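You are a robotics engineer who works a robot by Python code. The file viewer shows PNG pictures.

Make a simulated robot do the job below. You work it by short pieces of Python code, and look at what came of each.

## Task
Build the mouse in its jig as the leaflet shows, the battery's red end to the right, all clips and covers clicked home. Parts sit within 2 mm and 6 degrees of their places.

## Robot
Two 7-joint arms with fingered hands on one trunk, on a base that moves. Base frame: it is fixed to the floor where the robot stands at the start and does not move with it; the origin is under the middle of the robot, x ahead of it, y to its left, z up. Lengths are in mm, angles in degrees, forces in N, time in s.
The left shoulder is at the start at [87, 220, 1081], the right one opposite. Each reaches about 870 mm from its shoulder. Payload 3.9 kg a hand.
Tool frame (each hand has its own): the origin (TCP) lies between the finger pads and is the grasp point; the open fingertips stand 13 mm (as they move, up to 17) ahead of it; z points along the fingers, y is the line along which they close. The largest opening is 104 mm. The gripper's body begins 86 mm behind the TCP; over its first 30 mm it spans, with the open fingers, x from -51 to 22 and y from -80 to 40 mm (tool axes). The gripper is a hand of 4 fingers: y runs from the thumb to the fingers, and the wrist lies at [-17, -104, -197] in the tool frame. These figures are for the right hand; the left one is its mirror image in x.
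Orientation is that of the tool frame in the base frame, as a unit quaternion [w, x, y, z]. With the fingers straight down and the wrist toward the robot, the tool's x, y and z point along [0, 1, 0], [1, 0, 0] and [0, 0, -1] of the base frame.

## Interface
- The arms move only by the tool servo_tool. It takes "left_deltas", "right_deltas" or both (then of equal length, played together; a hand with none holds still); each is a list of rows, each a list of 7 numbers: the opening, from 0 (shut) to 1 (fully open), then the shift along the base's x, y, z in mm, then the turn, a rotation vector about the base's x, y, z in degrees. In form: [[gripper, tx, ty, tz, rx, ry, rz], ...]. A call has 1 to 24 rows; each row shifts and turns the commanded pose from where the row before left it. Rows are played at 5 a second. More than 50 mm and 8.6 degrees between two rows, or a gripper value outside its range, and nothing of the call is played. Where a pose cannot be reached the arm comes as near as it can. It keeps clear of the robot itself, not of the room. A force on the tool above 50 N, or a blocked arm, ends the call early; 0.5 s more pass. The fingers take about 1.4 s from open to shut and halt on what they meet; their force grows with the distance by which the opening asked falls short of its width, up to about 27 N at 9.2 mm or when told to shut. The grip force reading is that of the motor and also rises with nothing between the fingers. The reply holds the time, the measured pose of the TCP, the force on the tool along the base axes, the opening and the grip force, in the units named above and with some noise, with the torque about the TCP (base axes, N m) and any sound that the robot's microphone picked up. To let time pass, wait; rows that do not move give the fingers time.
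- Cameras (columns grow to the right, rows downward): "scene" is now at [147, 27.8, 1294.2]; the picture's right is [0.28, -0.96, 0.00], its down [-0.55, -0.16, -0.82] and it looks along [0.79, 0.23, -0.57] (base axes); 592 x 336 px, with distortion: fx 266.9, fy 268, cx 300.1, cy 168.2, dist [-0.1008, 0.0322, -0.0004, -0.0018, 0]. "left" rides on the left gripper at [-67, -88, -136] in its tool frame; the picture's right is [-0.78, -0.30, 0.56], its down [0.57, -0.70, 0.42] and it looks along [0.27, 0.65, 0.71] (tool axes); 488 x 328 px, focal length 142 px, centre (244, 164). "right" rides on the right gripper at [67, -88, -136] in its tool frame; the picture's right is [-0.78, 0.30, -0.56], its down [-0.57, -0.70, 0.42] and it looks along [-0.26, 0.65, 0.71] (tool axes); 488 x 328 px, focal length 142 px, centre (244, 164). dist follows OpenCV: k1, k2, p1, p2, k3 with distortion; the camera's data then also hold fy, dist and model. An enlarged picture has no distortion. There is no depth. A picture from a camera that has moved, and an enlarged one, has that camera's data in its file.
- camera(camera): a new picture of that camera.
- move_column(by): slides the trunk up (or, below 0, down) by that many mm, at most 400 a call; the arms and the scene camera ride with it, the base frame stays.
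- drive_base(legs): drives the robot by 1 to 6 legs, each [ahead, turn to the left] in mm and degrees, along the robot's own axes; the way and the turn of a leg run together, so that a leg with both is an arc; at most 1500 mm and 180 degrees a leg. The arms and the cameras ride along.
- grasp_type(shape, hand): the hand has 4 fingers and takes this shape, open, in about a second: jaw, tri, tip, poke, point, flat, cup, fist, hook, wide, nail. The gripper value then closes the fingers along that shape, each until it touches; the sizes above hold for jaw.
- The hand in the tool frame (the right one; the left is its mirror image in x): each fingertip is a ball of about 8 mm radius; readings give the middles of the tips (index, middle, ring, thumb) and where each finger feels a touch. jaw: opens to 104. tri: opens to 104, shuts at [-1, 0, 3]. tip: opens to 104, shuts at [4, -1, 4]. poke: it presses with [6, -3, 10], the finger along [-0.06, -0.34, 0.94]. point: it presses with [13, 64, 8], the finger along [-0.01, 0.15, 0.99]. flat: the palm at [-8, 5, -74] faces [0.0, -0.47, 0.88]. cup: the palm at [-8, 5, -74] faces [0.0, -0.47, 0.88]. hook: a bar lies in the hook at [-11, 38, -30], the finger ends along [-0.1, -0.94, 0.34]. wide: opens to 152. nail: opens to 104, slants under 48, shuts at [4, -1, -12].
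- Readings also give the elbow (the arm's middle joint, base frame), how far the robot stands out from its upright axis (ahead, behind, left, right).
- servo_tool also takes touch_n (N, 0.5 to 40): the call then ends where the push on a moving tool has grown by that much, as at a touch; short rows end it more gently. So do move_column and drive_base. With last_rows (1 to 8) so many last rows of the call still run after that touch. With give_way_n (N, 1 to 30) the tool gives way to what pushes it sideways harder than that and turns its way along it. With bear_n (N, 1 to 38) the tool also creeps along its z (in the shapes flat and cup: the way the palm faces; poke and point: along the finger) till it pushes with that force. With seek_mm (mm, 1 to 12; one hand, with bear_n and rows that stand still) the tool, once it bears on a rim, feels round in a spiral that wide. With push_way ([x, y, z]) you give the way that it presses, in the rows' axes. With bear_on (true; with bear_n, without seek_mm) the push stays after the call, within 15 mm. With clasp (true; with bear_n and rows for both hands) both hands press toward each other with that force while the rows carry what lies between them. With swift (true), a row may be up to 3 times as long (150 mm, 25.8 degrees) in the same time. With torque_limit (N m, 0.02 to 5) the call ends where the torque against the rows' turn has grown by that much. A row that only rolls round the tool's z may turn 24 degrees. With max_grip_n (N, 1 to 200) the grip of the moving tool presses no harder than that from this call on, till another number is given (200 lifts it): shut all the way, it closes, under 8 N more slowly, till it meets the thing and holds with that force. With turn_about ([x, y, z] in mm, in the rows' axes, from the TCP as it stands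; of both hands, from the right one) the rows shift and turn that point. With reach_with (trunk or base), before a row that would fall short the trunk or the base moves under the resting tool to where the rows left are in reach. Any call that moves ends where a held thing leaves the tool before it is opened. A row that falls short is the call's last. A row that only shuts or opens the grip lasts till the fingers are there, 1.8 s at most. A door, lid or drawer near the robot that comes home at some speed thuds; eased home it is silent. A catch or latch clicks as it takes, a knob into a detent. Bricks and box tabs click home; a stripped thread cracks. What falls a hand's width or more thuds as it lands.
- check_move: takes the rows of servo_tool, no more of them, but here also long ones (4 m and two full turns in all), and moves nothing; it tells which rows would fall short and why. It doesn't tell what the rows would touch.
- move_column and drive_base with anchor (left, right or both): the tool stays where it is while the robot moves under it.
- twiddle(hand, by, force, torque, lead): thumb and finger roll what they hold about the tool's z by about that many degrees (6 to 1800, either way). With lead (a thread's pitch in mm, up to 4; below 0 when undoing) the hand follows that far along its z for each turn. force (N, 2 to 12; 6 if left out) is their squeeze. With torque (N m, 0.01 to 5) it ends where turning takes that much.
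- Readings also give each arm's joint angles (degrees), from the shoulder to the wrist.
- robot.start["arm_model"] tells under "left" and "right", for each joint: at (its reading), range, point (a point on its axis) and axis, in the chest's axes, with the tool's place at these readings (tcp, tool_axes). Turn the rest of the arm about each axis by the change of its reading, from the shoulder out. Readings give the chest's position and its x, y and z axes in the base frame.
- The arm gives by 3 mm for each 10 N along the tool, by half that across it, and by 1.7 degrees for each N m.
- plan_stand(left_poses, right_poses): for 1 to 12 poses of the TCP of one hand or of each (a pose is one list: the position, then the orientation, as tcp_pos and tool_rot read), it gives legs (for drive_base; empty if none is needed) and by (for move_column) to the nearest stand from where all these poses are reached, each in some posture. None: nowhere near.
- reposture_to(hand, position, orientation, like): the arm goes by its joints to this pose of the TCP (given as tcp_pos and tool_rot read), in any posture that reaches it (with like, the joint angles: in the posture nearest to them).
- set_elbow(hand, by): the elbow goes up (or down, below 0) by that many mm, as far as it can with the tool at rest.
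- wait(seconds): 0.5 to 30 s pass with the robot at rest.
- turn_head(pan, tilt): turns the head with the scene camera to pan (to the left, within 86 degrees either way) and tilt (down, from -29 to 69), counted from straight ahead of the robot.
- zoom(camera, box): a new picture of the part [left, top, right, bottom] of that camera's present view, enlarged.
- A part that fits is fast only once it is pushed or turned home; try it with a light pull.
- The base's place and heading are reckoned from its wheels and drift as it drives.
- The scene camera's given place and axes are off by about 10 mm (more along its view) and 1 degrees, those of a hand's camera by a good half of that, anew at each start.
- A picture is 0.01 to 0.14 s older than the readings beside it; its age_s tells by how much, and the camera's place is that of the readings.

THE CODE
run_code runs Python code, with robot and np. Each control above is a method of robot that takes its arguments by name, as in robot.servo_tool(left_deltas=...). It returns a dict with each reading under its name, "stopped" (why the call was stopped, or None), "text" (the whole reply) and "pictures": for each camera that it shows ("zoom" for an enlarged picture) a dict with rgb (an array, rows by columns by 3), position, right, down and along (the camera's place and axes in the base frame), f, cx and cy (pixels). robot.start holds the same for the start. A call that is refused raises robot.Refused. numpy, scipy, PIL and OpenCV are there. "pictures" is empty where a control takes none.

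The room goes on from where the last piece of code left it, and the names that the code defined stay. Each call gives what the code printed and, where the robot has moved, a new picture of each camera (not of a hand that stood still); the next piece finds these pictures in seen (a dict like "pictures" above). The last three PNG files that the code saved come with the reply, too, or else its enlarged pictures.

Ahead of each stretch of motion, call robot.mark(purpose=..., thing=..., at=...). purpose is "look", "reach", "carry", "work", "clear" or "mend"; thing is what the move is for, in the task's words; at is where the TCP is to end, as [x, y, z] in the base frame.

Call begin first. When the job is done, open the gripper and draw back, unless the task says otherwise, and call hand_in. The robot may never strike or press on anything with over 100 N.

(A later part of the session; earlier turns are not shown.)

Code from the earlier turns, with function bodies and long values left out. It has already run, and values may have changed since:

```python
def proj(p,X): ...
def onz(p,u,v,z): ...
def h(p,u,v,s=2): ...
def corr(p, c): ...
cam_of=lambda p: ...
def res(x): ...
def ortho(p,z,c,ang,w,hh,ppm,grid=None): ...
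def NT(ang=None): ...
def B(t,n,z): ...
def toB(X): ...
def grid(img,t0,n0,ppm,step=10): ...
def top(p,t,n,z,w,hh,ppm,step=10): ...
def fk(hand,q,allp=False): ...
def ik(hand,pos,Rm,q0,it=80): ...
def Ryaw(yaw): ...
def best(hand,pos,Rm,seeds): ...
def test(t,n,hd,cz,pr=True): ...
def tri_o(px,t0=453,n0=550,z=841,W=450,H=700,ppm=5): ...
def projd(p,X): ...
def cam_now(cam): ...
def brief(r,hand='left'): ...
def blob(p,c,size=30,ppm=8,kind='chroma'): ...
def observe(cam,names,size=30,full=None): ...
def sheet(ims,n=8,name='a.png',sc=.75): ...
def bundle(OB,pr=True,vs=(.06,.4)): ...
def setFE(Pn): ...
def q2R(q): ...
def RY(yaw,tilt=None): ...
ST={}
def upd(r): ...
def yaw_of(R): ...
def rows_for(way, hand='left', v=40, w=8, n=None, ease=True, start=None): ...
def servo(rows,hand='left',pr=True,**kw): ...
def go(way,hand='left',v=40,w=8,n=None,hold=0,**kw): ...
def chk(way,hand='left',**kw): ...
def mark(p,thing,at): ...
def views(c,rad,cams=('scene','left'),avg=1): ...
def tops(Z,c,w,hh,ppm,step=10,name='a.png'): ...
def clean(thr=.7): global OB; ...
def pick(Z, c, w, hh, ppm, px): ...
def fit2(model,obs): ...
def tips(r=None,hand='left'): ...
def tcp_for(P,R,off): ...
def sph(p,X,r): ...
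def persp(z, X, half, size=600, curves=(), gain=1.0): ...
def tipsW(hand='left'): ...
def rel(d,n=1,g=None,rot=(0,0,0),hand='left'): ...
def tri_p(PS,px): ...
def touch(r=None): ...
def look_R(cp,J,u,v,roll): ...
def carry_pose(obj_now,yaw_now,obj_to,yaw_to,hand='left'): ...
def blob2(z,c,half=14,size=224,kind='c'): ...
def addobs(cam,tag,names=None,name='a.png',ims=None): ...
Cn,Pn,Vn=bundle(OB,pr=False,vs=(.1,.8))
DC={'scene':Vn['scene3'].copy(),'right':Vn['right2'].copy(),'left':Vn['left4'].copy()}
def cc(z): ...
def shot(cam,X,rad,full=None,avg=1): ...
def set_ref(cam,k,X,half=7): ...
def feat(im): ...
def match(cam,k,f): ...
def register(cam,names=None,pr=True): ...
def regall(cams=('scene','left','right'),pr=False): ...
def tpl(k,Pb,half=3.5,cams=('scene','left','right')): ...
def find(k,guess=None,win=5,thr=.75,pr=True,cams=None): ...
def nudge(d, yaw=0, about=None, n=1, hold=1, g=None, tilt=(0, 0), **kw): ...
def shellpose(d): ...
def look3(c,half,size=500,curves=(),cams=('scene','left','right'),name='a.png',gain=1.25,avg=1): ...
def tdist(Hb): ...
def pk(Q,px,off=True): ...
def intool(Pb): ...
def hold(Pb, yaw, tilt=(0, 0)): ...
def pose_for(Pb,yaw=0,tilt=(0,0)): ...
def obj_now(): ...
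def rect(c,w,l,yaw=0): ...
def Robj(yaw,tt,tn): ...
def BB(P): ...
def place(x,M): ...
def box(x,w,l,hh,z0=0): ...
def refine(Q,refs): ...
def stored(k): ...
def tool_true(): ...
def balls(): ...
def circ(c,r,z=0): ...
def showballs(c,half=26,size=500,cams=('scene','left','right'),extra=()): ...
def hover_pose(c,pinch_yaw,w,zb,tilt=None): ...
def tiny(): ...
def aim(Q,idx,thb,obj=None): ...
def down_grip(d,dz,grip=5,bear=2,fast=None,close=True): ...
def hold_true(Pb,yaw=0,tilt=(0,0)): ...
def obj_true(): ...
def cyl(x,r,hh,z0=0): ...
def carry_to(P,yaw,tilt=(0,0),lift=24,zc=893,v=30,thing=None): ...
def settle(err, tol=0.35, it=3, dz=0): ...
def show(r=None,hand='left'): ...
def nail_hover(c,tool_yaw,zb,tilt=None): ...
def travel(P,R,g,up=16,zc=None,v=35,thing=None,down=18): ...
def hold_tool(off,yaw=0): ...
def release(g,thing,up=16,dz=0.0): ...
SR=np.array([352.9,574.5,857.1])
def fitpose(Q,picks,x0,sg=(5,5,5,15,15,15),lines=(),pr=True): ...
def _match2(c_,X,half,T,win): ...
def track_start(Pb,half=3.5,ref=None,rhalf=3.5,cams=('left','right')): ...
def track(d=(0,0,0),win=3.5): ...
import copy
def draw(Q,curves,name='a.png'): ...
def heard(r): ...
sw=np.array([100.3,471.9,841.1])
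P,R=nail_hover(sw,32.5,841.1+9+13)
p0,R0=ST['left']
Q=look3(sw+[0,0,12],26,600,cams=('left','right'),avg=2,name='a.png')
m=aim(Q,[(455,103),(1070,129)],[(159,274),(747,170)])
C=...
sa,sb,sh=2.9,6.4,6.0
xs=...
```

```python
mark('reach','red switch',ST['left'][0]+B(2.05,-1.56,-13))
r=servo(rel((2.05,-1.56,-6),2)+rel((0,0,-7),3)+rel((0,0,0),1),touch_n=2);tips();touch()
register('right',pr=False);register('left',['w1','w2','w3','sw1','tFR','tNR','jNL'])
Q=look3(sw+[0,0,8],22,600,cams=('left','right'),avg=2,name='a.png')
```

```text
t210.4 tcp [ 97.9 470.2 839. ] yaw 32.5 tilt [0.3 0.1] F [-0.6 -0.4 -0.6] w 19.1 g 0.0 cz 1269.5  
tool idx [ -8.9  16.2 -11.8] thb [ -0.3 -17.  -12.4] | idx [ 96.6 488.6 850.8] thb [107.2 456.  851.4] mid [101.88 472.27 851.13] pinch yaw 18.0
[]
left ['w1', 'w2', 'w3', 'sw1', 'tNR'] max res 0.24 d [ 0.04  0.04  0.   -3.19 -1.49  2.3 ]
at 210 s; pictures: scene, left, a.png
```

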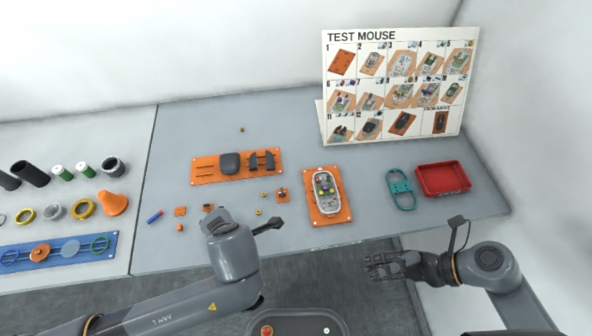

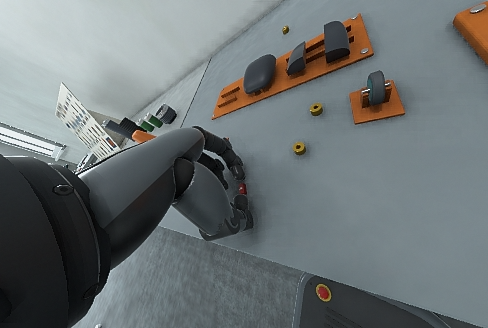

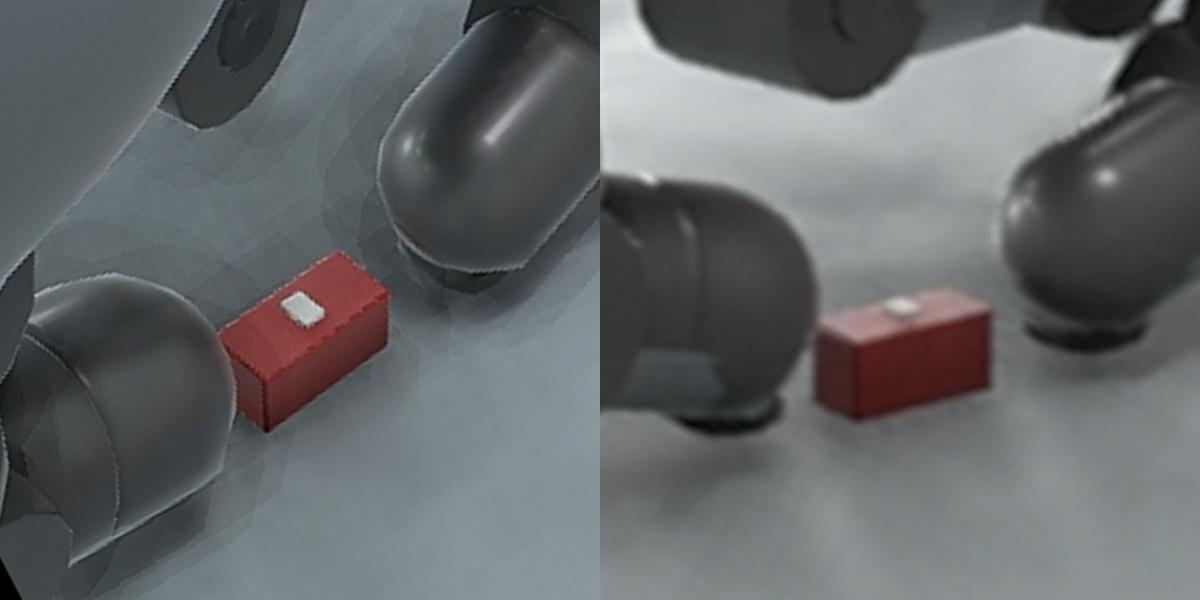

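```python
m=aim(Q,[(473,177),(1093,232)],[(130,382),(712,288)])
xs=fitpose(Q,[((-sa,-sb,sh),[(217,332),(814,321)]),((sa,-sb,sh),[(265,379),(855,344)]),((sa,sb,sh),[(389,292),(993,310)]),((-sa,sb,sh),[(340,251),(948,288)]),((-sa,-sb,0),[None,(817,397)]),((sa,-sb,0),[(268,431),(859,420)]),((sa,sb,0),[(387,343),(990,386)])],list(sw)+[20,0,0],sg=(5,5,5,15,.5,.5))
print(xs[:3]-m, pk(Q,[(457,260),(1085,333)]))
```

```text
idx [ 95.69 487.97 851.36] 0.12 thb [106.1  456.64 853.43] 0.3 mid [100.9 472.3 852.4] yaw 18.4 gap 18.4 | vs reading [-1.   0.   1.3] true tool [ -9.9  12.6 -11.6] [ -1.9 -19.4 -13.7]
pose [100.66 471.96 842.01  21.28  -0.84  -0.19] sd [0.13 0.07 0.08 0.49 0.39 0.43] maxres 0.61
[ -0.23232167  -0.34374965 -10.38672504] (array([ 97.01, 486.75, 843.88]), 0.38)
at 210 s; pictures: none, as the robot has not moved
```

```python
r=servo(rel((-.2,-.3,1.4),1)+rel((0,0,0),1,g=0.0)+rel((0,0,0),1,g=0.0),max_grip_n=5);tips();touch()
register('left',['w1','w2','w3','tFR','tNR','jNL'])
Q=look3(sw+[0,0,8],22,600,cams=('left','right'),avg=2,name='a.png')
```

```text
t211.9 tcp [ 97.9 470.7 840.6] yaw 32.5 tilt [0.2 0.1] F [-0.3  1.5  1.8] w 6.4 g 5.2 cz 1269.5  
tool idx [ -8.1   8.4 -10.9] thb [  0.  -14.5 -12.8] | idx [100.2 482.1 851.5] thb [105.6 458.4 853.4] mid [102.88 470.25 852.47] pinch yaw 13.0
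['left_mean force: [0.11, 0.52, 0.92]', 'left_touch: [[-4.0, 3.3, -4.7], -, -, [-4.1, -10.4, -4.6]]']
left ['w1', 'w2', 'w3', 'tNR'] max res 0.17 d [ 0.01 -0.04  0.04 -3.86 -2.24  2.18]
at 212 s; pictures: scene, left, a.png
```

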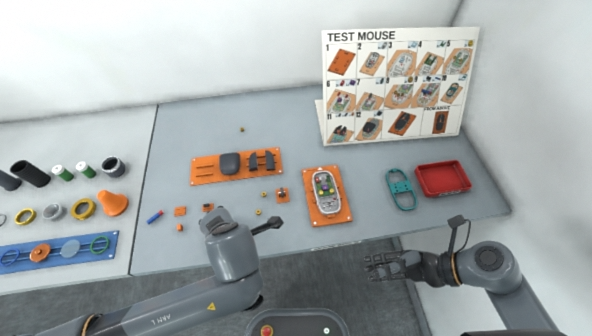

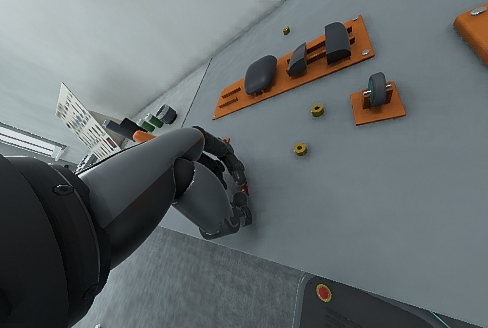

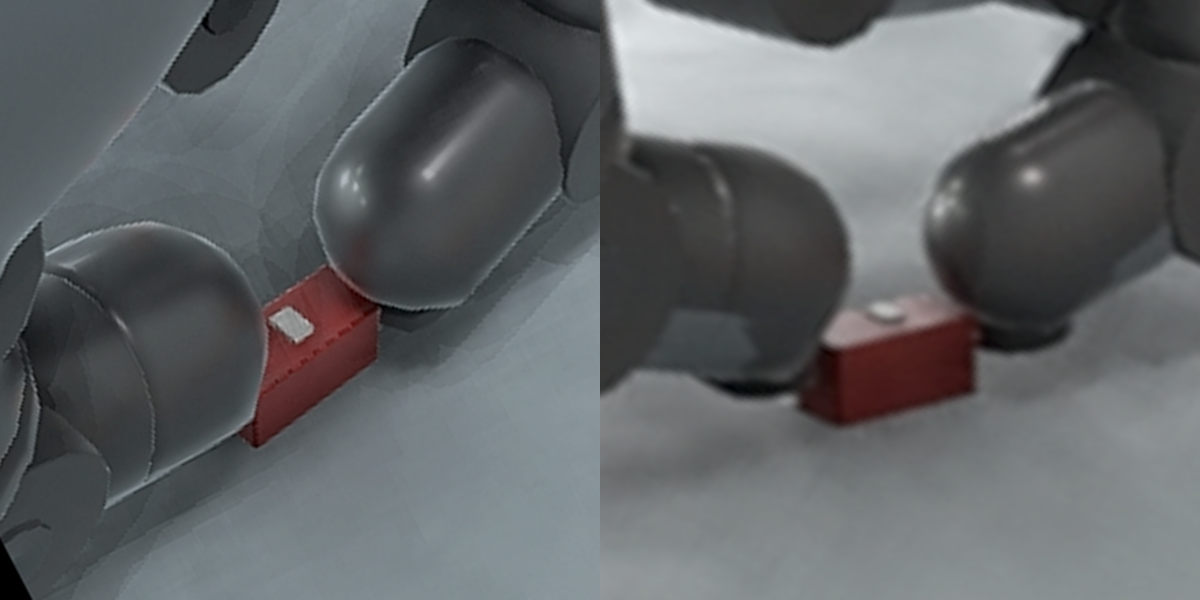

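```python
hold_tool((-4.05,-3.55,-1.7),21.5)
SRr=np.array(SR)
r=carry_to(SRr+[0,0,12.5],0,tilt=(-1.5,0),thing='red switch');tips()
regall()
Q=look3(SRr+[0,-2,9],18,520,avg=2)
```

```text
['left_touch: [[-4.4, 3.4, -5.4], -, -, [-4.3, -10.1, -5.1]]']
t215.6 tcp [349.1 575.  866.5] yaw 10.9 tilt [ 0.1 -1.7] F [-0.1 -0.8  0. ] w 5.4 g 4.7 cz 1269.7  
['left_touch: [[-3.3, 3.0, -5.4], -, -, [-4.1, -10.4, -4.6]]']
tool idx [ -7.5   8.8 -10.8] thb [  0.  -14.5 -12.8] | idx [354.7 585.4 877. ] thb [351.8 561.1 879.7] mid [353.26 573.25 878.36] pinch yaw -6.9
scene no marks
at 216 s; pictures: scene, left, a.png
```

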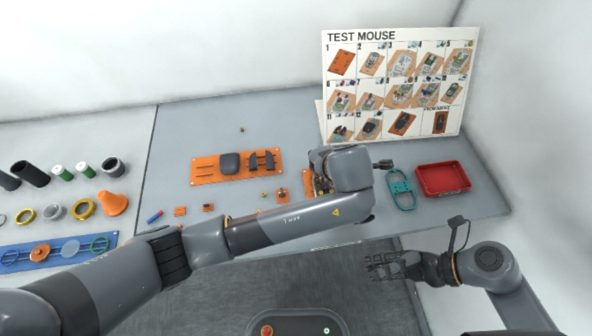

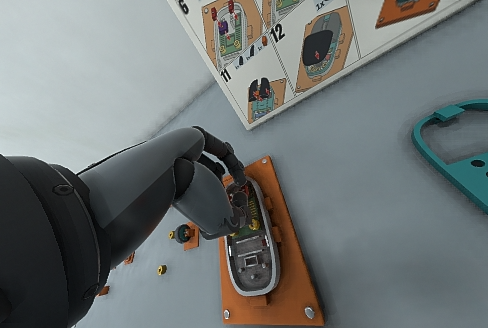

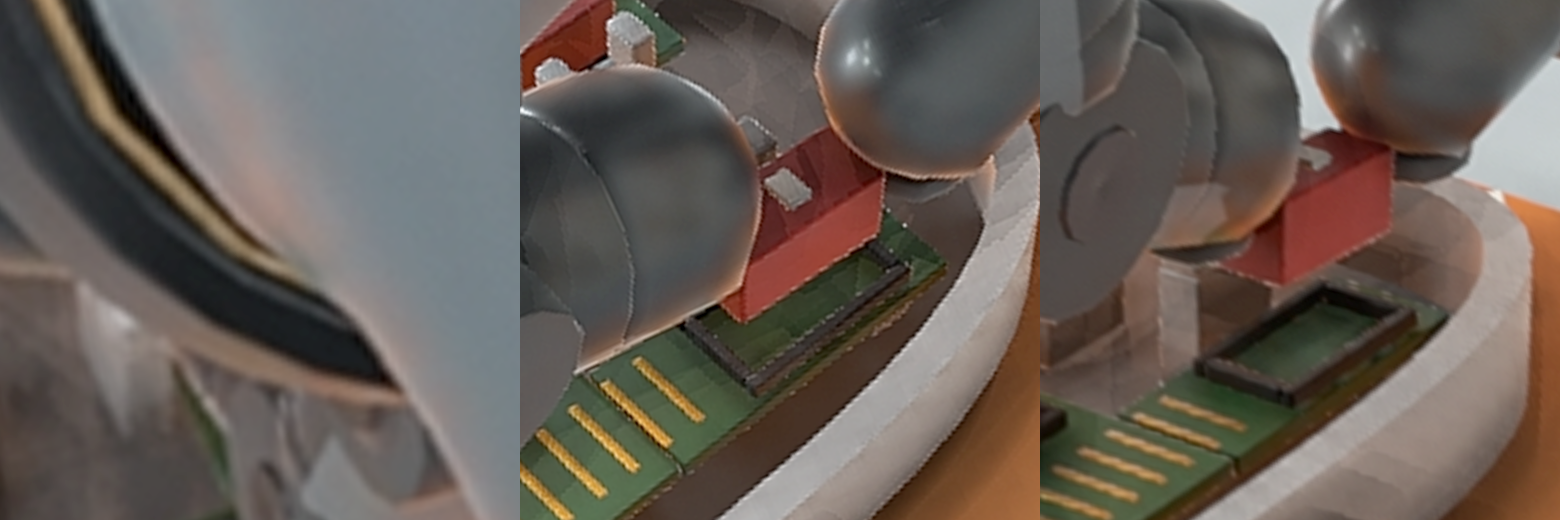

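```python
Q=look3(SRr+[0,0,7],14,760,cams=('left','right'),avg=3,gain=1.5)
for i,q in enumerate(Q):
    print(i,[(proj(q,B(*(SRr+[u*4.4,v*7.8,1.35])))+[i*760,0]).round().tolist() for u,v in[(-1,-1),(1,-1),(1,1),(-1,1)]])
```

```text
0 [[147.0, 510.0], [302.0, 657.0], [610.0, 427.0], [454.0, 290.0]]
1 [[917.0, 561.0], [1108.0, 630.0], [1358.0, 471.0], [1170.0, 408.0]]
at 216 s; pictures: a.png
```

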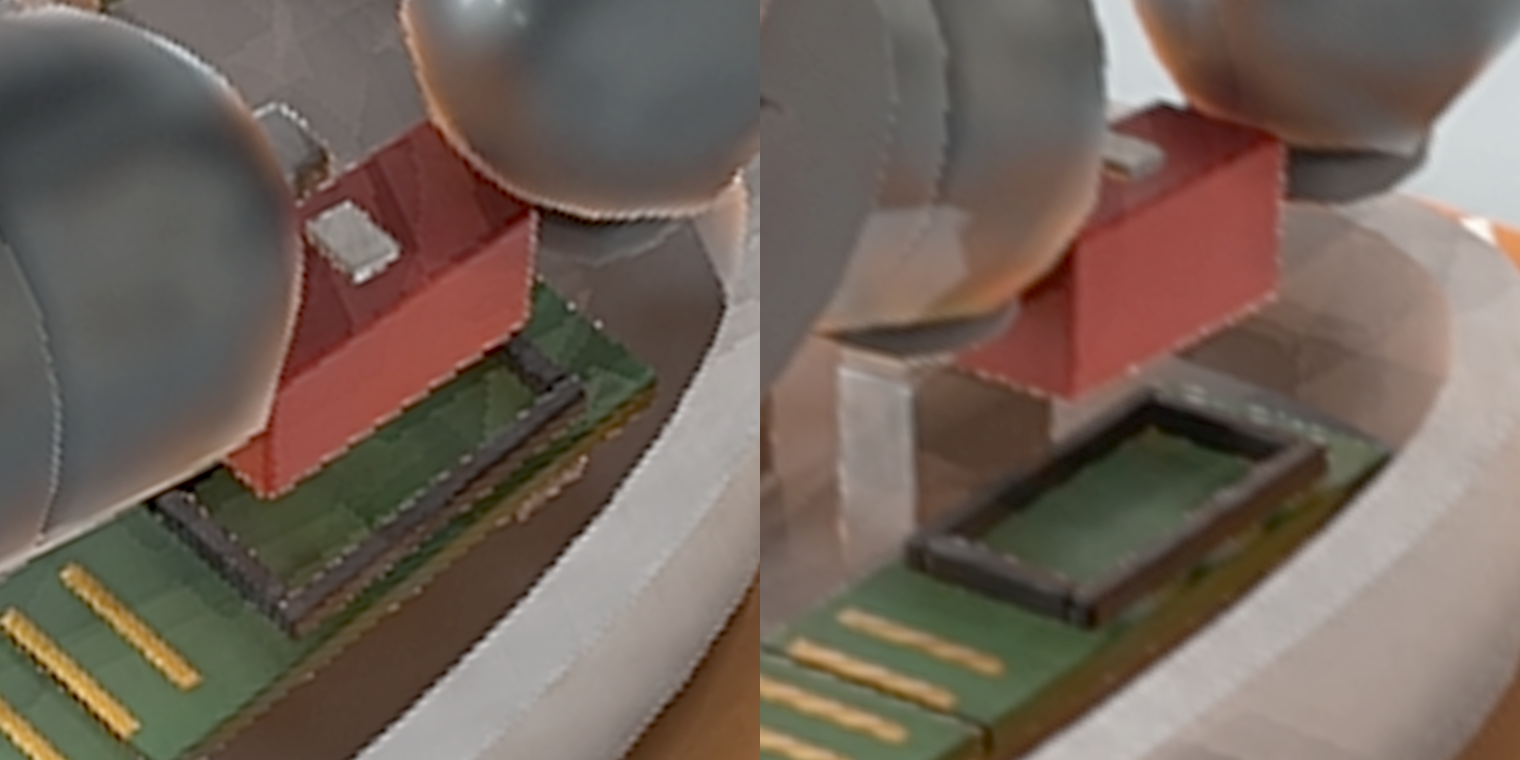

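```python
Q0=copy.deepcopy(Q)
refine(Q,[(SRr+[-4.2,-7.5,1.35],[(148,497),(907,543)]),(SRr+[4.2,-7.5,1.35],[(290,622),(1090,602)]),(SRr+[4.2,7.5,1.35],[(588,388),(1328,448)]),(SRr+[-4.2,7.5,1.35],[None,(1148,393)])])
sa,sb,sh=2.8,6.3,6.0
xs=fitpose(Q,[((sa,-sb,sh),[(272,392),(1073,238)]),((sa,sb,sh),[(535,210),(1284,138)]),((-sa,sb,sh),[(428,118),(1165,100)]),((-sa,-sb,0),[None,(952,361)]),((sa,-sb,0),[(269,500),(1073,400)]),((sa,sb,0),[(529,320),(1278,294)])],list(SRr+[0,0,9])+[0,0,0])
print(xs[:3]-SRr)
draw(Q,box(xs,2*sa,2*sb,sh)+[(rect(SRr+[0,0,1.35],8.4,15),(255,255,0)),(rect(SRr+[0,0,1.35],6.4,13),(255,0,0))])
```

```text
view 0 [[-0.33, -0.46], [-0.54, -1.02], [-0.47, -1.5]]
view 1 [[-0.71, -0.62], [-0.68, -0.85], [-0.79, -0.91], [-0.81, -0.69]]
pose [354.23 572.45 866.77   0.17  -3.14  -1.63] sd [0.1  0.11 0.11 0.43 0.48 0.74] maxres 0.26
[ 1.32683558 -2.04532478  9.67101345]
at 216 s; pictures: a.png
```

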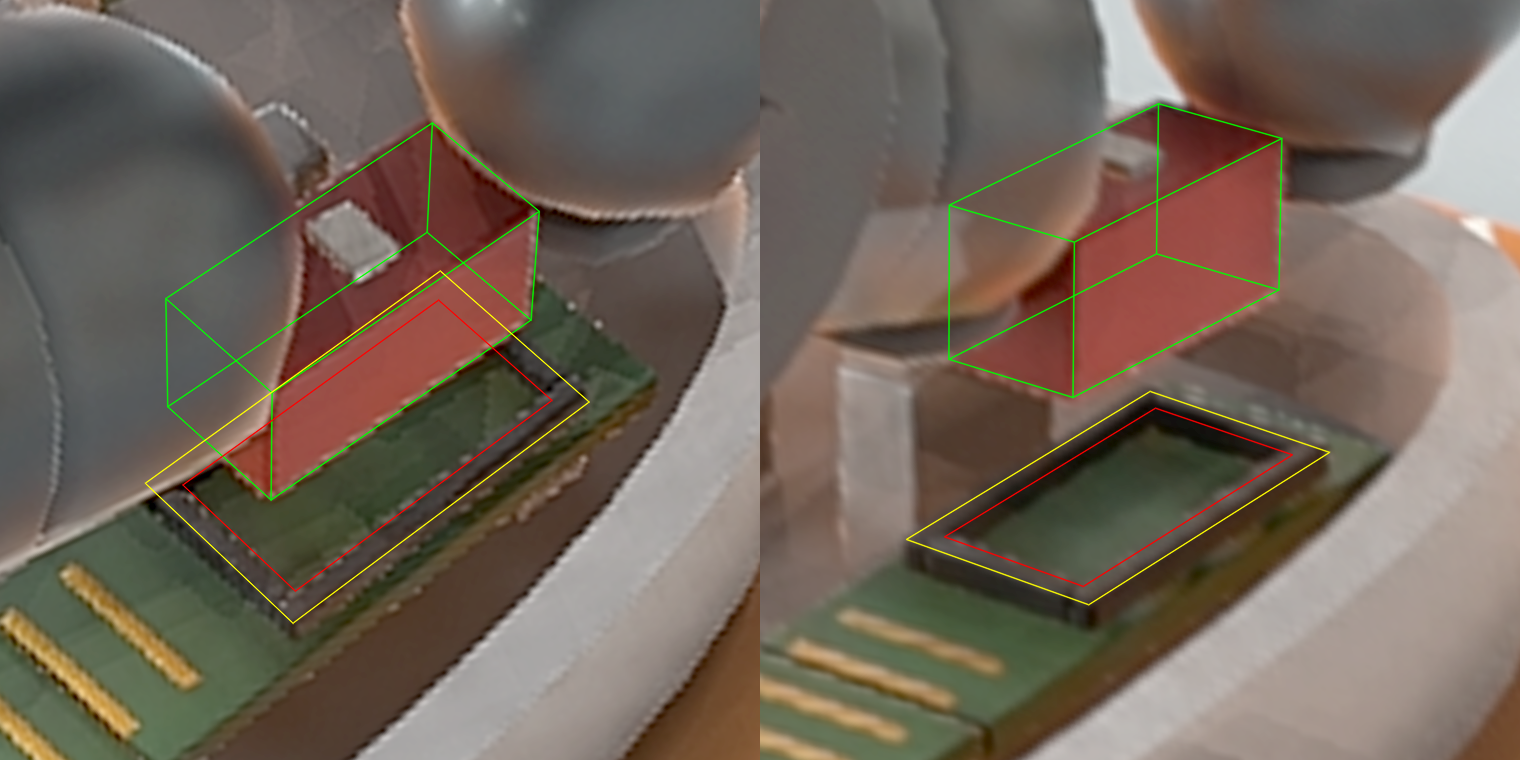

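```python
register('left');print(DC['left'].round(2));register('left',['jFR','jNL','jNR','w1','w2']);print(DC['left'].round(2));register('right')
Q=look3(SRr+[0,0,7],14,760,cams=('left','right'),avg=3,gain=1.5,name=None)
draw(Q,[(rect(SRr+[0,0,1.35],8.4,15),(255,255,0)),(rect(SRr+[0,0,1.35],6.4,13),(255,0,0))])
```

```text
left ['jFR', 'jNL', 'jNR'] max res 0.07 d [ 0.02  0.01  0.02 -2.36  0.97  1.19]
[ 0.02  0.01  0.02 -2.36  0.97  1.19]
left ['jFR', 'jNL', 'jNR', 'w1', 'w2'] max res 1.20 d [-0.03  0.04  0.02 -2.42  0.8   1.26]
[-0.03  0.04  0.02 -2.42  0.8   1.26]
right ['jNL', 'jNR', 'jFR'] max res 0.02 d [ 0.    0.01  0.   -0.04  0.02 -0.02]
at 216 s; pictures: a.png
```

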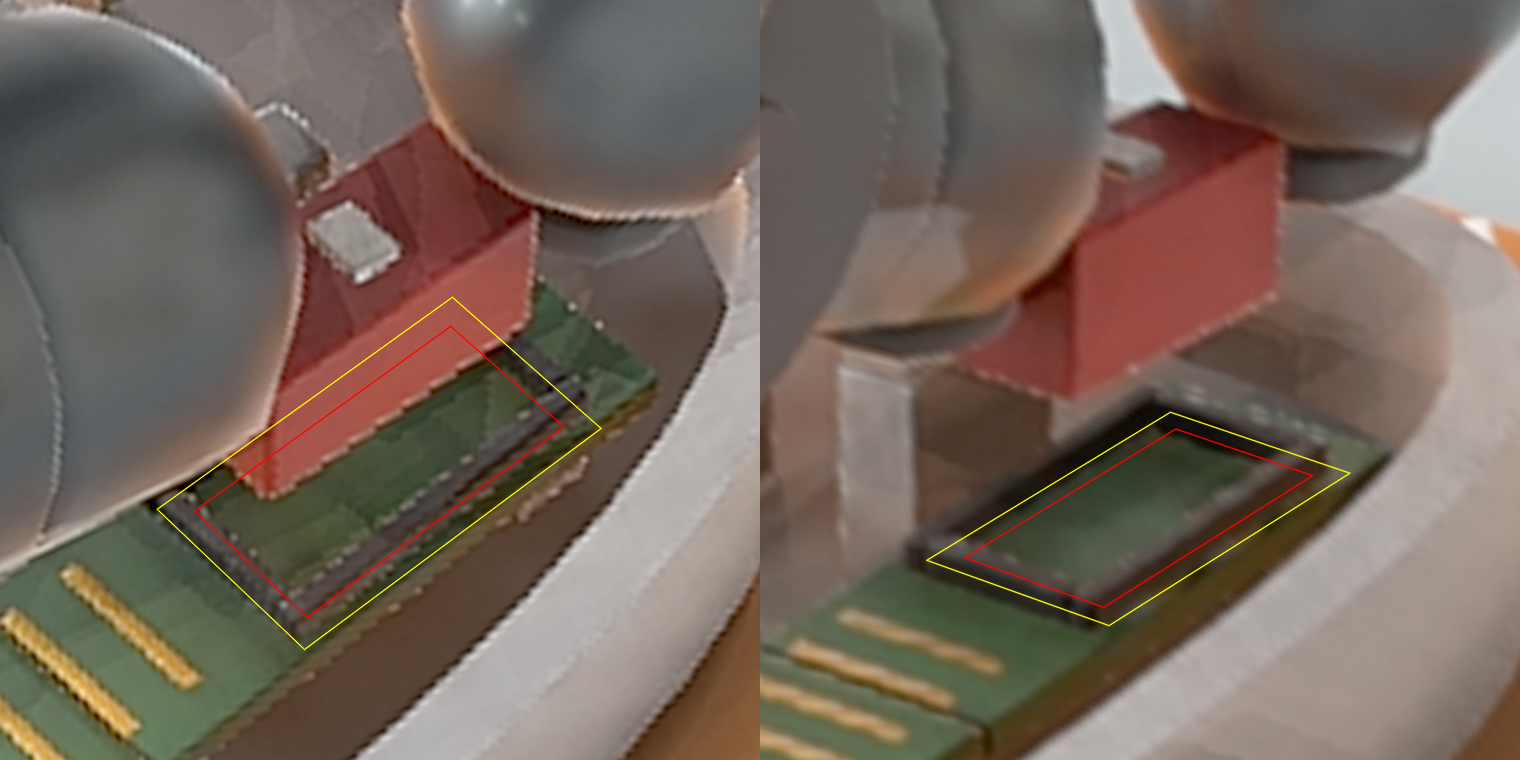

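```python
Q=copy.deepcopy(Q0)
refine(Q,[(SRr+[-4.2,-7.5,1.35],[None,(907,543)]),(SRr+[4.2,-7.5,1.35],[(290,620),(1090,602)]),(SRr+[4.2,7.5,1.35],[(588,390),(1328,448)]),(SRr+[-4.2,7.5,1.35],[None,(1148,393)])])
xs=fitpose(Q,[((sa,-sb,sh),[(272,392),(1073,238)]),((sa,sb,sh),[(535,210),(1284,138)]),((-sa,sb,sh),[(428,118),(1165,100)]),((-sa,-sb,0),[None,(952,361)]),((sa,-sb,0),[(269,500),(1073,400)]),((sa,sb,0),[(529,320),(1278,294)])],list(SRr+[0,0,9])+[0,0,0])
e=xs[:3]-SRr;print(e)
mark('carry','red switch',ST['left'][0]+B(*(-e)))
r=nudge((-e[0],-e[1],-(e[2]-3.2)),n=3,tilt=(1.0,0),about=obj_now())
regall(('left','right'))
Q=look3(SRr+[0,0,4],14,760,cams=('left','right'),avg=3,gain=1.5)
```

```text
view 0 [[-0.54, -1.09], [-0.47, -1.43]]
view 1 [[-0.71, -0.62], [-0.68, -0.85], [-0.79, -0.91], [-0.81, -0.69]]
pose [354.52 572.17 866.95   0.16  -3.23  -1.52] sd [0.1  0.11 0.11 0.43 0.48 0.74] maxres 0.18
[ 1.61504676 -2.33423721  9.84992991]
t216.5 tcp [346.8 575.7 858.9] yaw 10.9 tilt [ 0.4 -0.7] F [-0.3  0.5  0.2] w 5.4 g 4.7 cz 1269.7  
   asked [-1.62  2.36 -6.6 ] read [-2.27  0.71 -7.6 ]
at 217 s; pictures: scene, left, a.png
```

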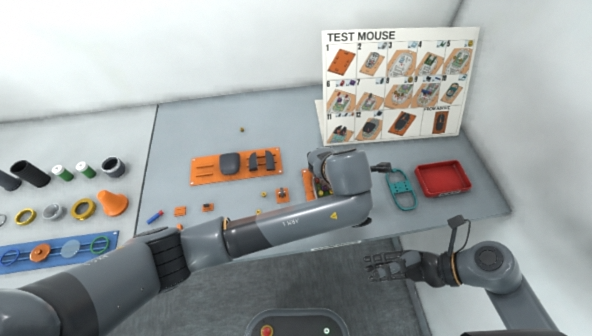

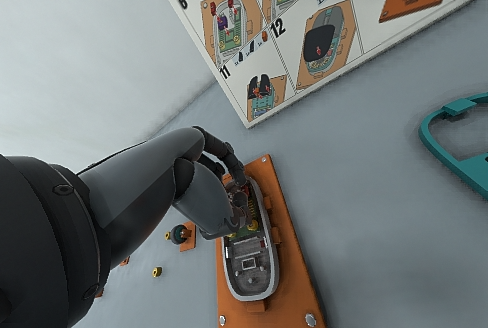

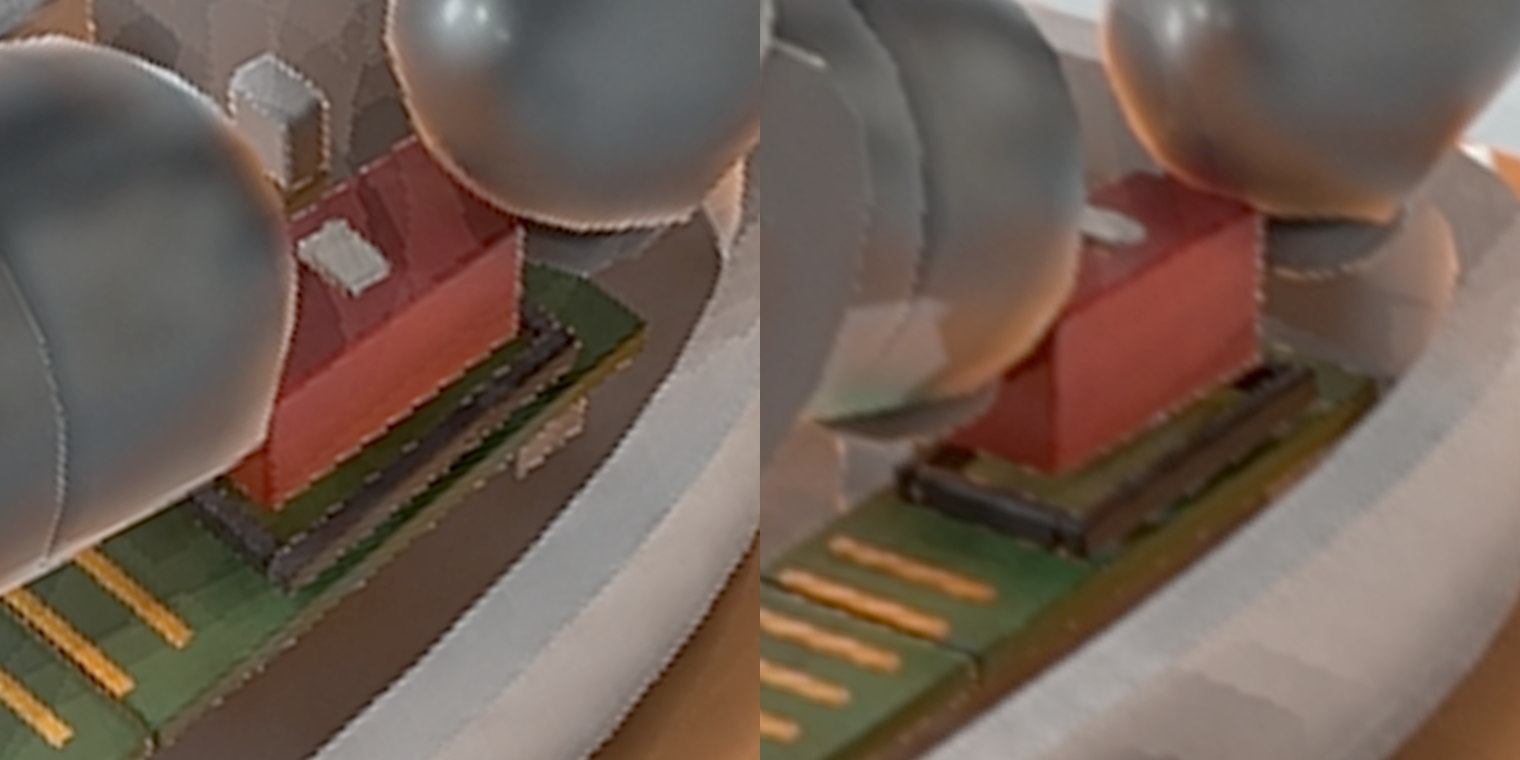

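```python
Q0=copy.deepcopy(Q)
refine(Q,[(SRr+[-4.2,-7.5,1.35],[None,(895,470)]),(SRr+[4.2,-7.5,1.35],[(279,574),(1084,532)]),(SRr+[4.2,7.5,1.35],[(579,338),(1316,374)])])
xs=fitpose(Q,[((sa,-sb,sh),[(275,402),(1056,322)]),((sa,sb,sh),[(522,228),(1263,210)]),((-sa,sb,sh),[(416,136),(1140,170)]),((-sa,-sb,0),[None,(940,441)]),((sa,-sb,0),[(272,511),(1056,477)]),((sa,sb,0),[(517,335),(1259,364)])],list(SRr+[0,0,3])+[0,0,0])
e=xs[:3]-SRr;print(e)
draw(Q,box(xs,2*sa,2*sb,sh)+[(rect(SRr+[0,0,1.35],8.4,15),(255,255,0)),(rect(SRr+[0,0,1.35],6.4,13),(255,0,0))])
```

```text
view 0 [[-1.07, -1.14], [-0.86, -1.5]]
view 1 [[-1.11, -0.66], [-0.9, -0.79], [-1.26, -0.97]]
pose [352.88 573.96 859.62   0.45  -2.72  -2.02] sd [0.11 0.12 0.12 0.46 0.52 0.83] maxres 0.31
[-0.02422621 -0.54319027  2.52330216]
at 217 s; pictures: a.png
```

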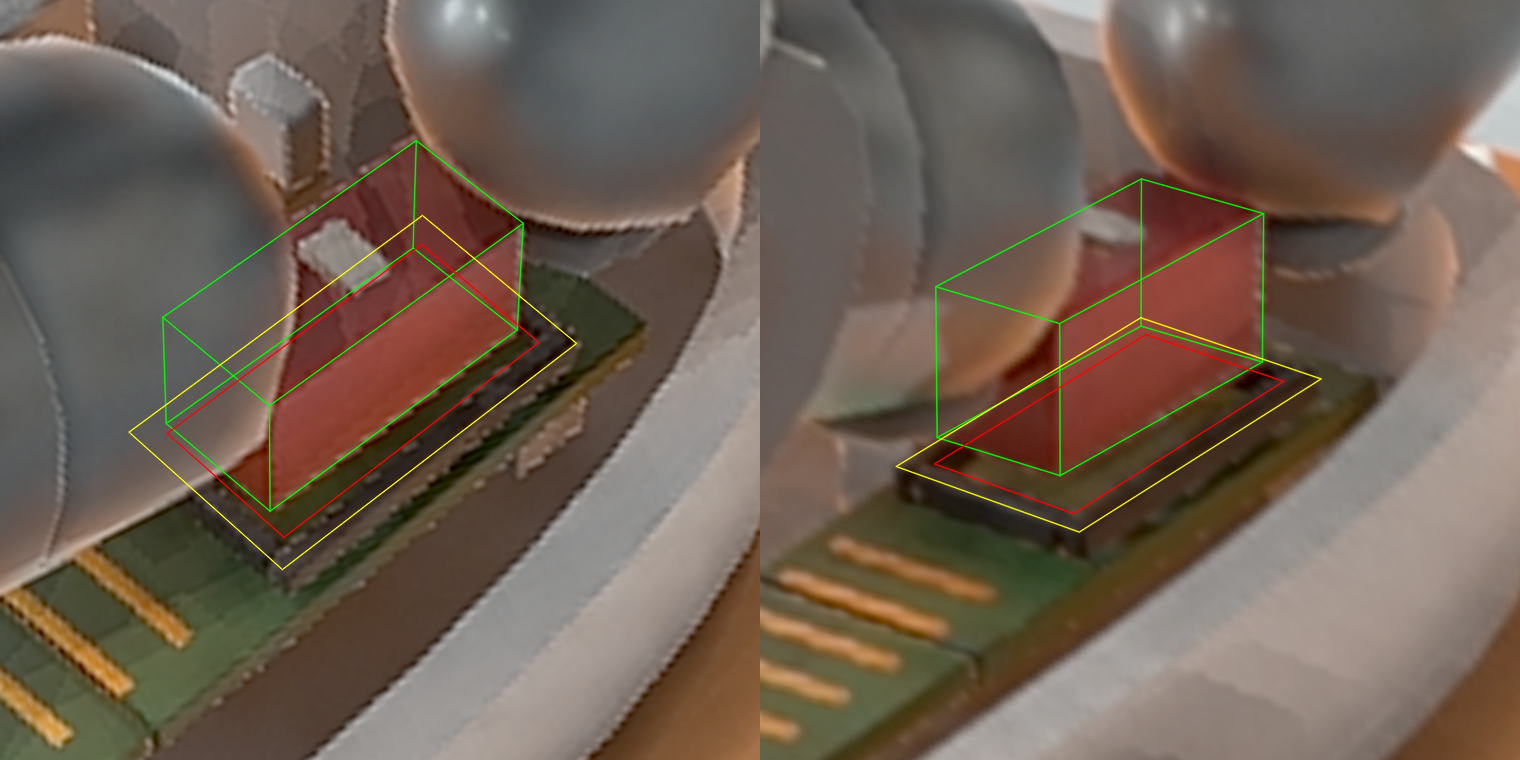

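```python
mark('work','red switch',ST['left'][0]+B(0,.5,-2.6))
r=servo(rel((0,.6,-.4),1)+rel((0,0,-5.4),9),touch_n=6);touch();heard(r)
regall(('left','right'))
Q=look3(SRr+[0,0,4],14,760,cams=('left','right'),avg=3,gain=1.5)
```

```text
t219.1 tcp [347.1 578.7 857.9] yaw 10.9 tilt [ 0.3 -0.7] F [0.2 0.5 2.2] w 5.7 g 5.4 cz 1269.7 STOP stopped in row 10 (left hand): the force on the tool changed by as much as  
['left_touch: [[-4.0, 3.1, -4.9], -, -, [-2.6, -10.0, -5.0]]']
HEARD: []
at 222 s; pictures: scene, a.png
```

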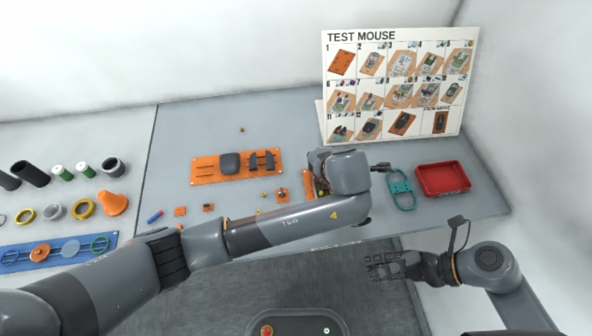

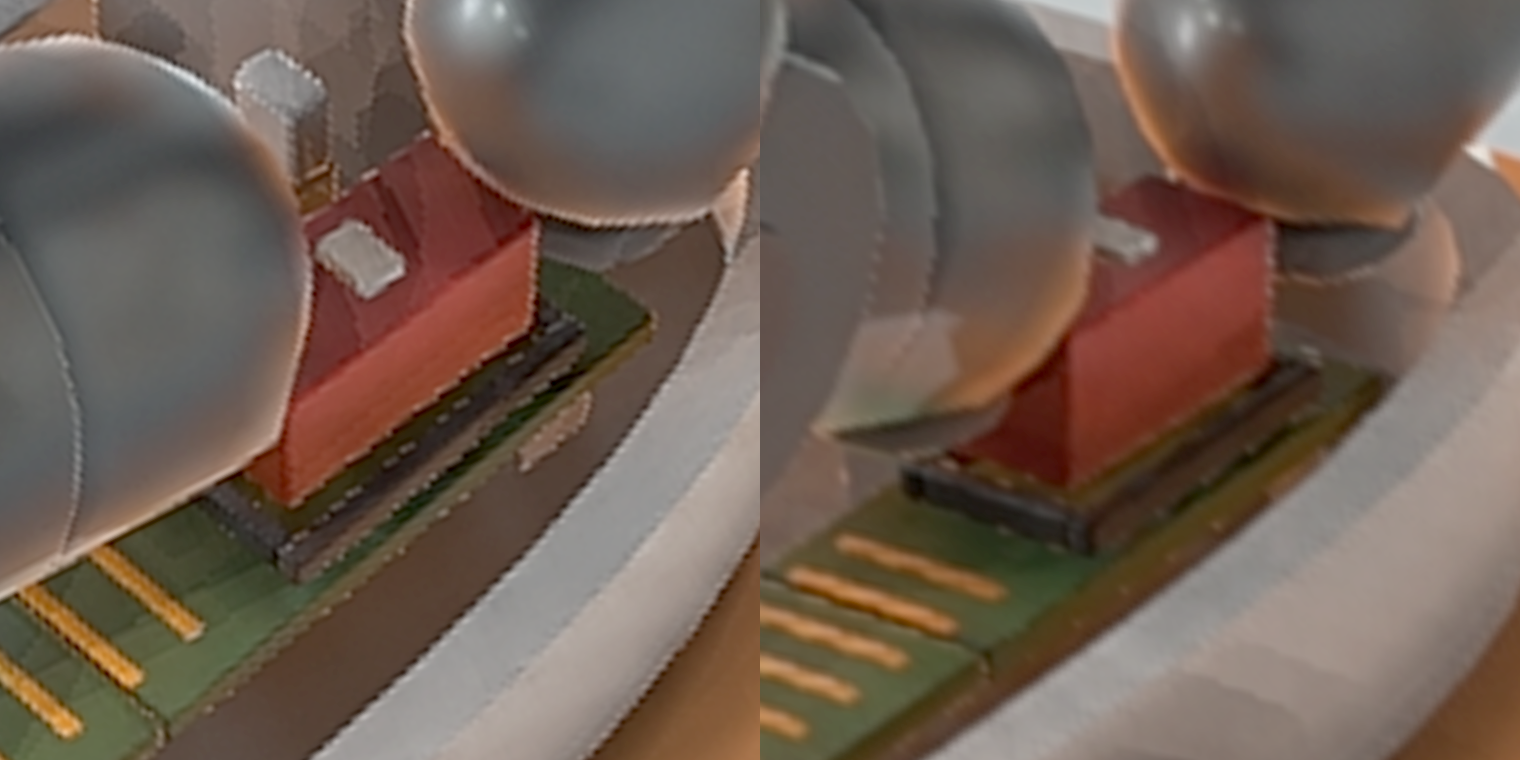

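```python
Q0=copy.deepcopy(Q)
refine(Q,[(SRr+[-4.2,-7.5,1.35],[None,(900,467)]),(SRr+[4.2,-7.5,1.35],[(288,563),(1089,529)]),(SRr+[4.2,7.5,1.35],[(587,328),(1320,370)])])
xs=fitpose(Q,[((sa,-sb,sh),[(290,402),(1068,337)]),((sa,sb,sh),[(536,220),(1275,217)]),((-sa,sb,sh),[(430,130),(1152,175)]),((-sa,-sb,0),[None,(950,453)]),((sa,-sb,0),[(288,510),(1069,490)]),((sa,sb,0),[(531,330),(1271,370)])],list(SRr+[0,0,3])+[0,0,0])
e=xs[:3]-SRr;print(e)
draw(Q,box(xs,2*sa,2*sb,sh)+[(rect(SRr+[0,0,1.35],8.4,15),(255,255,0)),(rect(SRr+[0,0,1.35],6.4,13),(255,0,0))])
print(r['text'][:700]);print(toB(np.array(r['left_moment'])),toB(np.array(r['left_force'])))
Q2=look3(SRr+[0,-25,8],36,760,cams=('left','right'),avg=2,gain=1.5,name='b.png')
```

```text
view 0 [[-0.7, -1.54], [-0.57, -1.91]]
view 1 [[-0.93, -0.77], [-0.72, -0.9], [-1.11, -1.11]]
pose [352.93 574.29 859.02   0.68  -1.48  -1.44] sd [0.11 0.12 0.13 0.45 0.55 0.84] maxres 0.35
[ 0.03038963 -0.21067072  1.91915758]
t: 219.1
left_tcp_pos: [667.2, 101.0, 857.9]
left_tool_rot: [-0.001, 0.338, 0.941, -0.007]
left_force: [0.5, 0.2, 2.2]
left_moment: [0.0, 0.0, 0.04]
left_width: 5.7
left_grasp_force: 5.4
left_shape: nail
left_fingertips: [[-7.5, 8.8, -10.8], [10.4, -2.2, -55.4], [30.6, -5.7, -61.5], [0.0, -14.5, -12.8]]
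left_touch: [[-4.0, 3.1, -4.9], -, -, [-2.6, -10.0, -5.0]]
left_joint angles: [32.2, 6.6, -67.4, 88.7, -4.5, -94.9, 92.6]
left_elbow: [301.9, 224.9, 1028.9]
right_tcp_pos: [512.7, -92.2, 870.5]
right_tool_rot: [-0.638, 0.667, 0.371, -0.098]
right_force: [-0.5, -0.3, -0.8]
right_moment: [0.01, -0.01, 0.01]
right_width: 103.5
right_grasp_force: 0.2
right_shape: jaw
right_fingertips: [[12.2, 59.
[0.   0.   0.04] [0.16425135 0.51285621 2.2       ]
at 222 s; pictures: a.png, b.png
```

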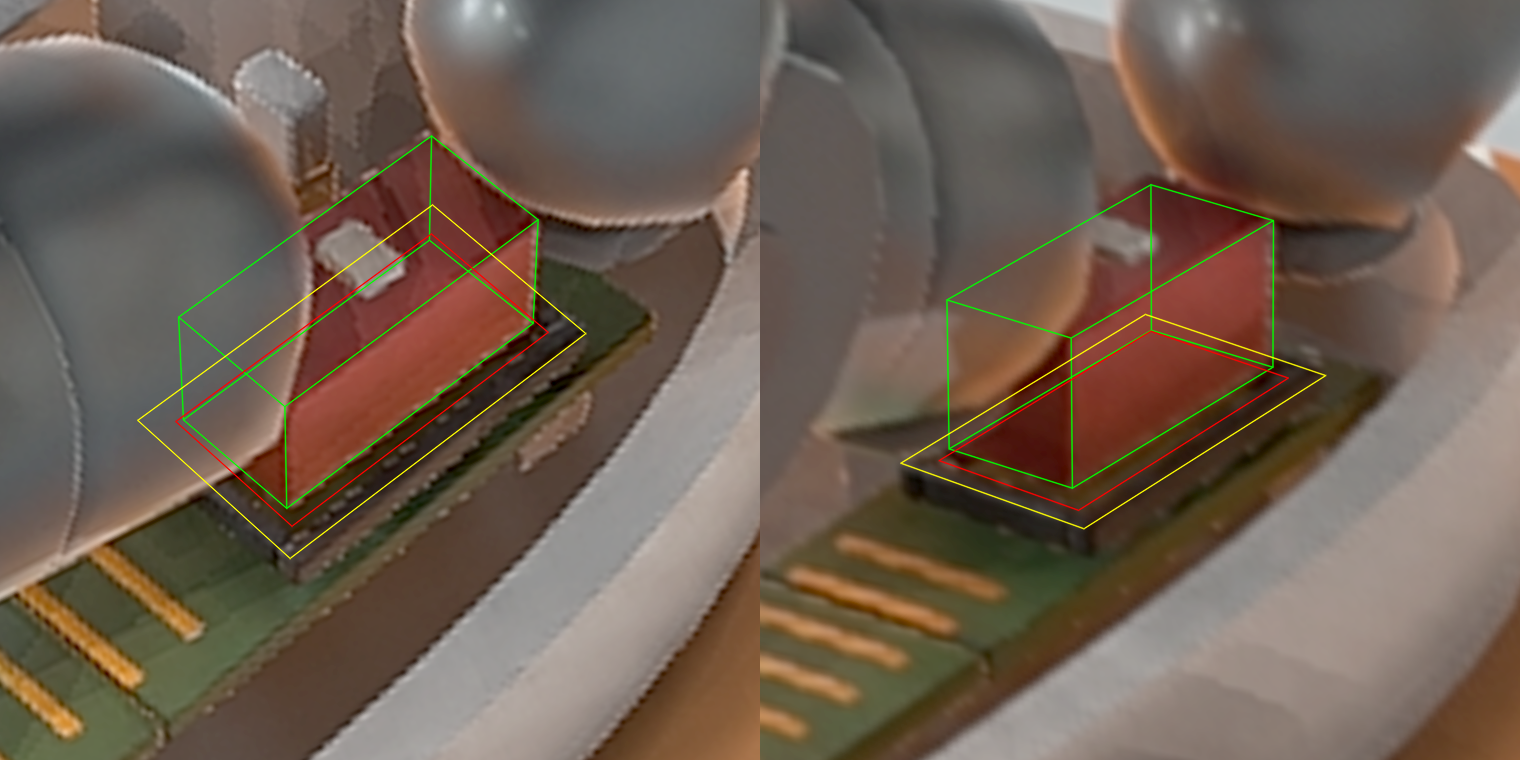

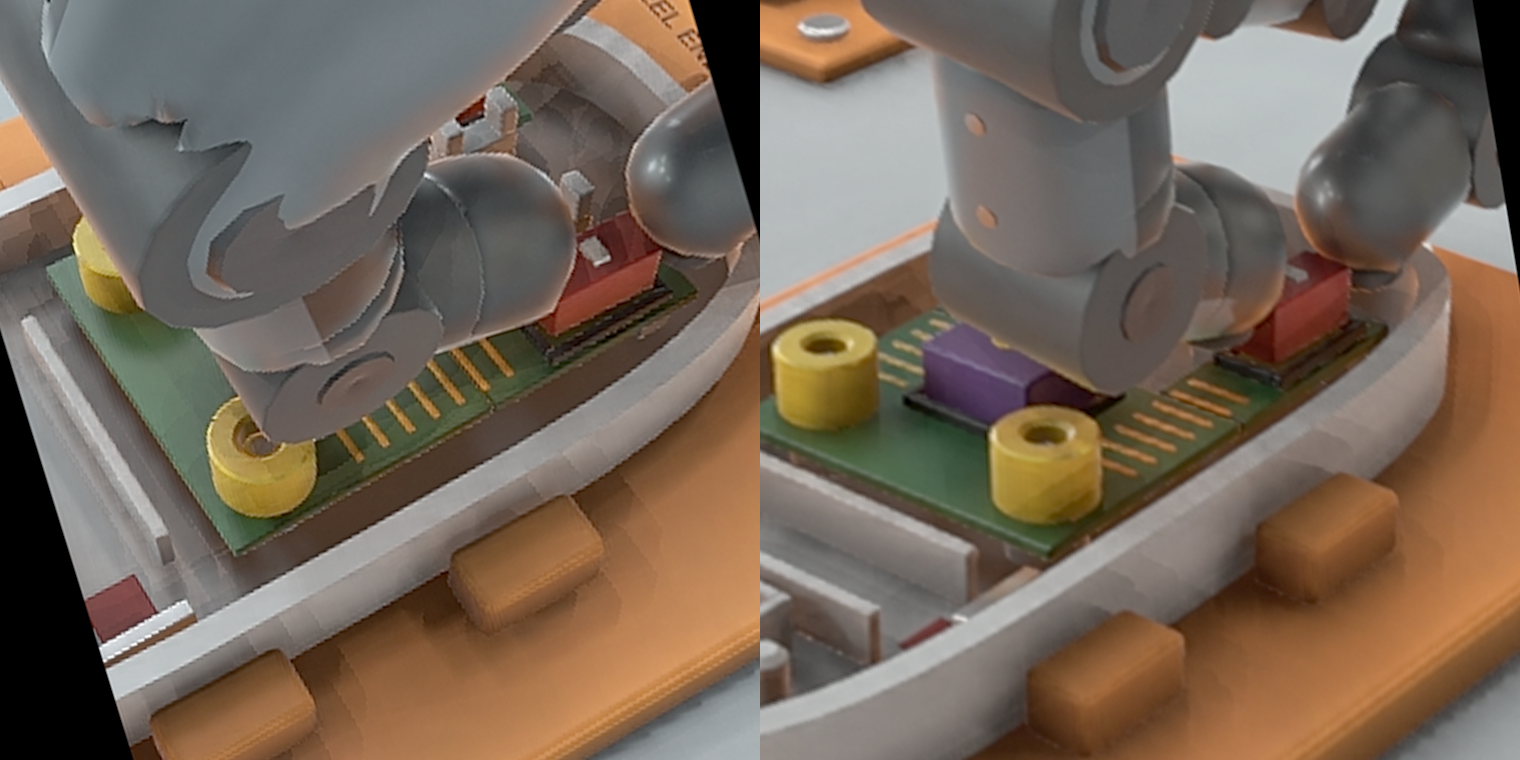

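```python
r=servo(rel((.4,-.55,0),2)+rel((0,0,0),1)+rel((0,0,-4.8),8),touch_n=7);touch();heard(r)
regall(('left','right'))
Q=look3(SRr+[0,0,4],14,760,cams=('left','right'),avg=3,gain=1.5)
```

```text
t224.0 tcp [348.5 578.7 856.8] yaw 10.8 tilt [ 0.6 -0.6] F [-0.3 -0.   7.9] w 6.8 g 4.8 cz 1270.4  
['left_touch: [[-4.4, 4.1, -6.4], -, -, [-1.4, -8.7, -7.1]]']
HEARD: []
at 224 s; pictures: scene, a.png
```

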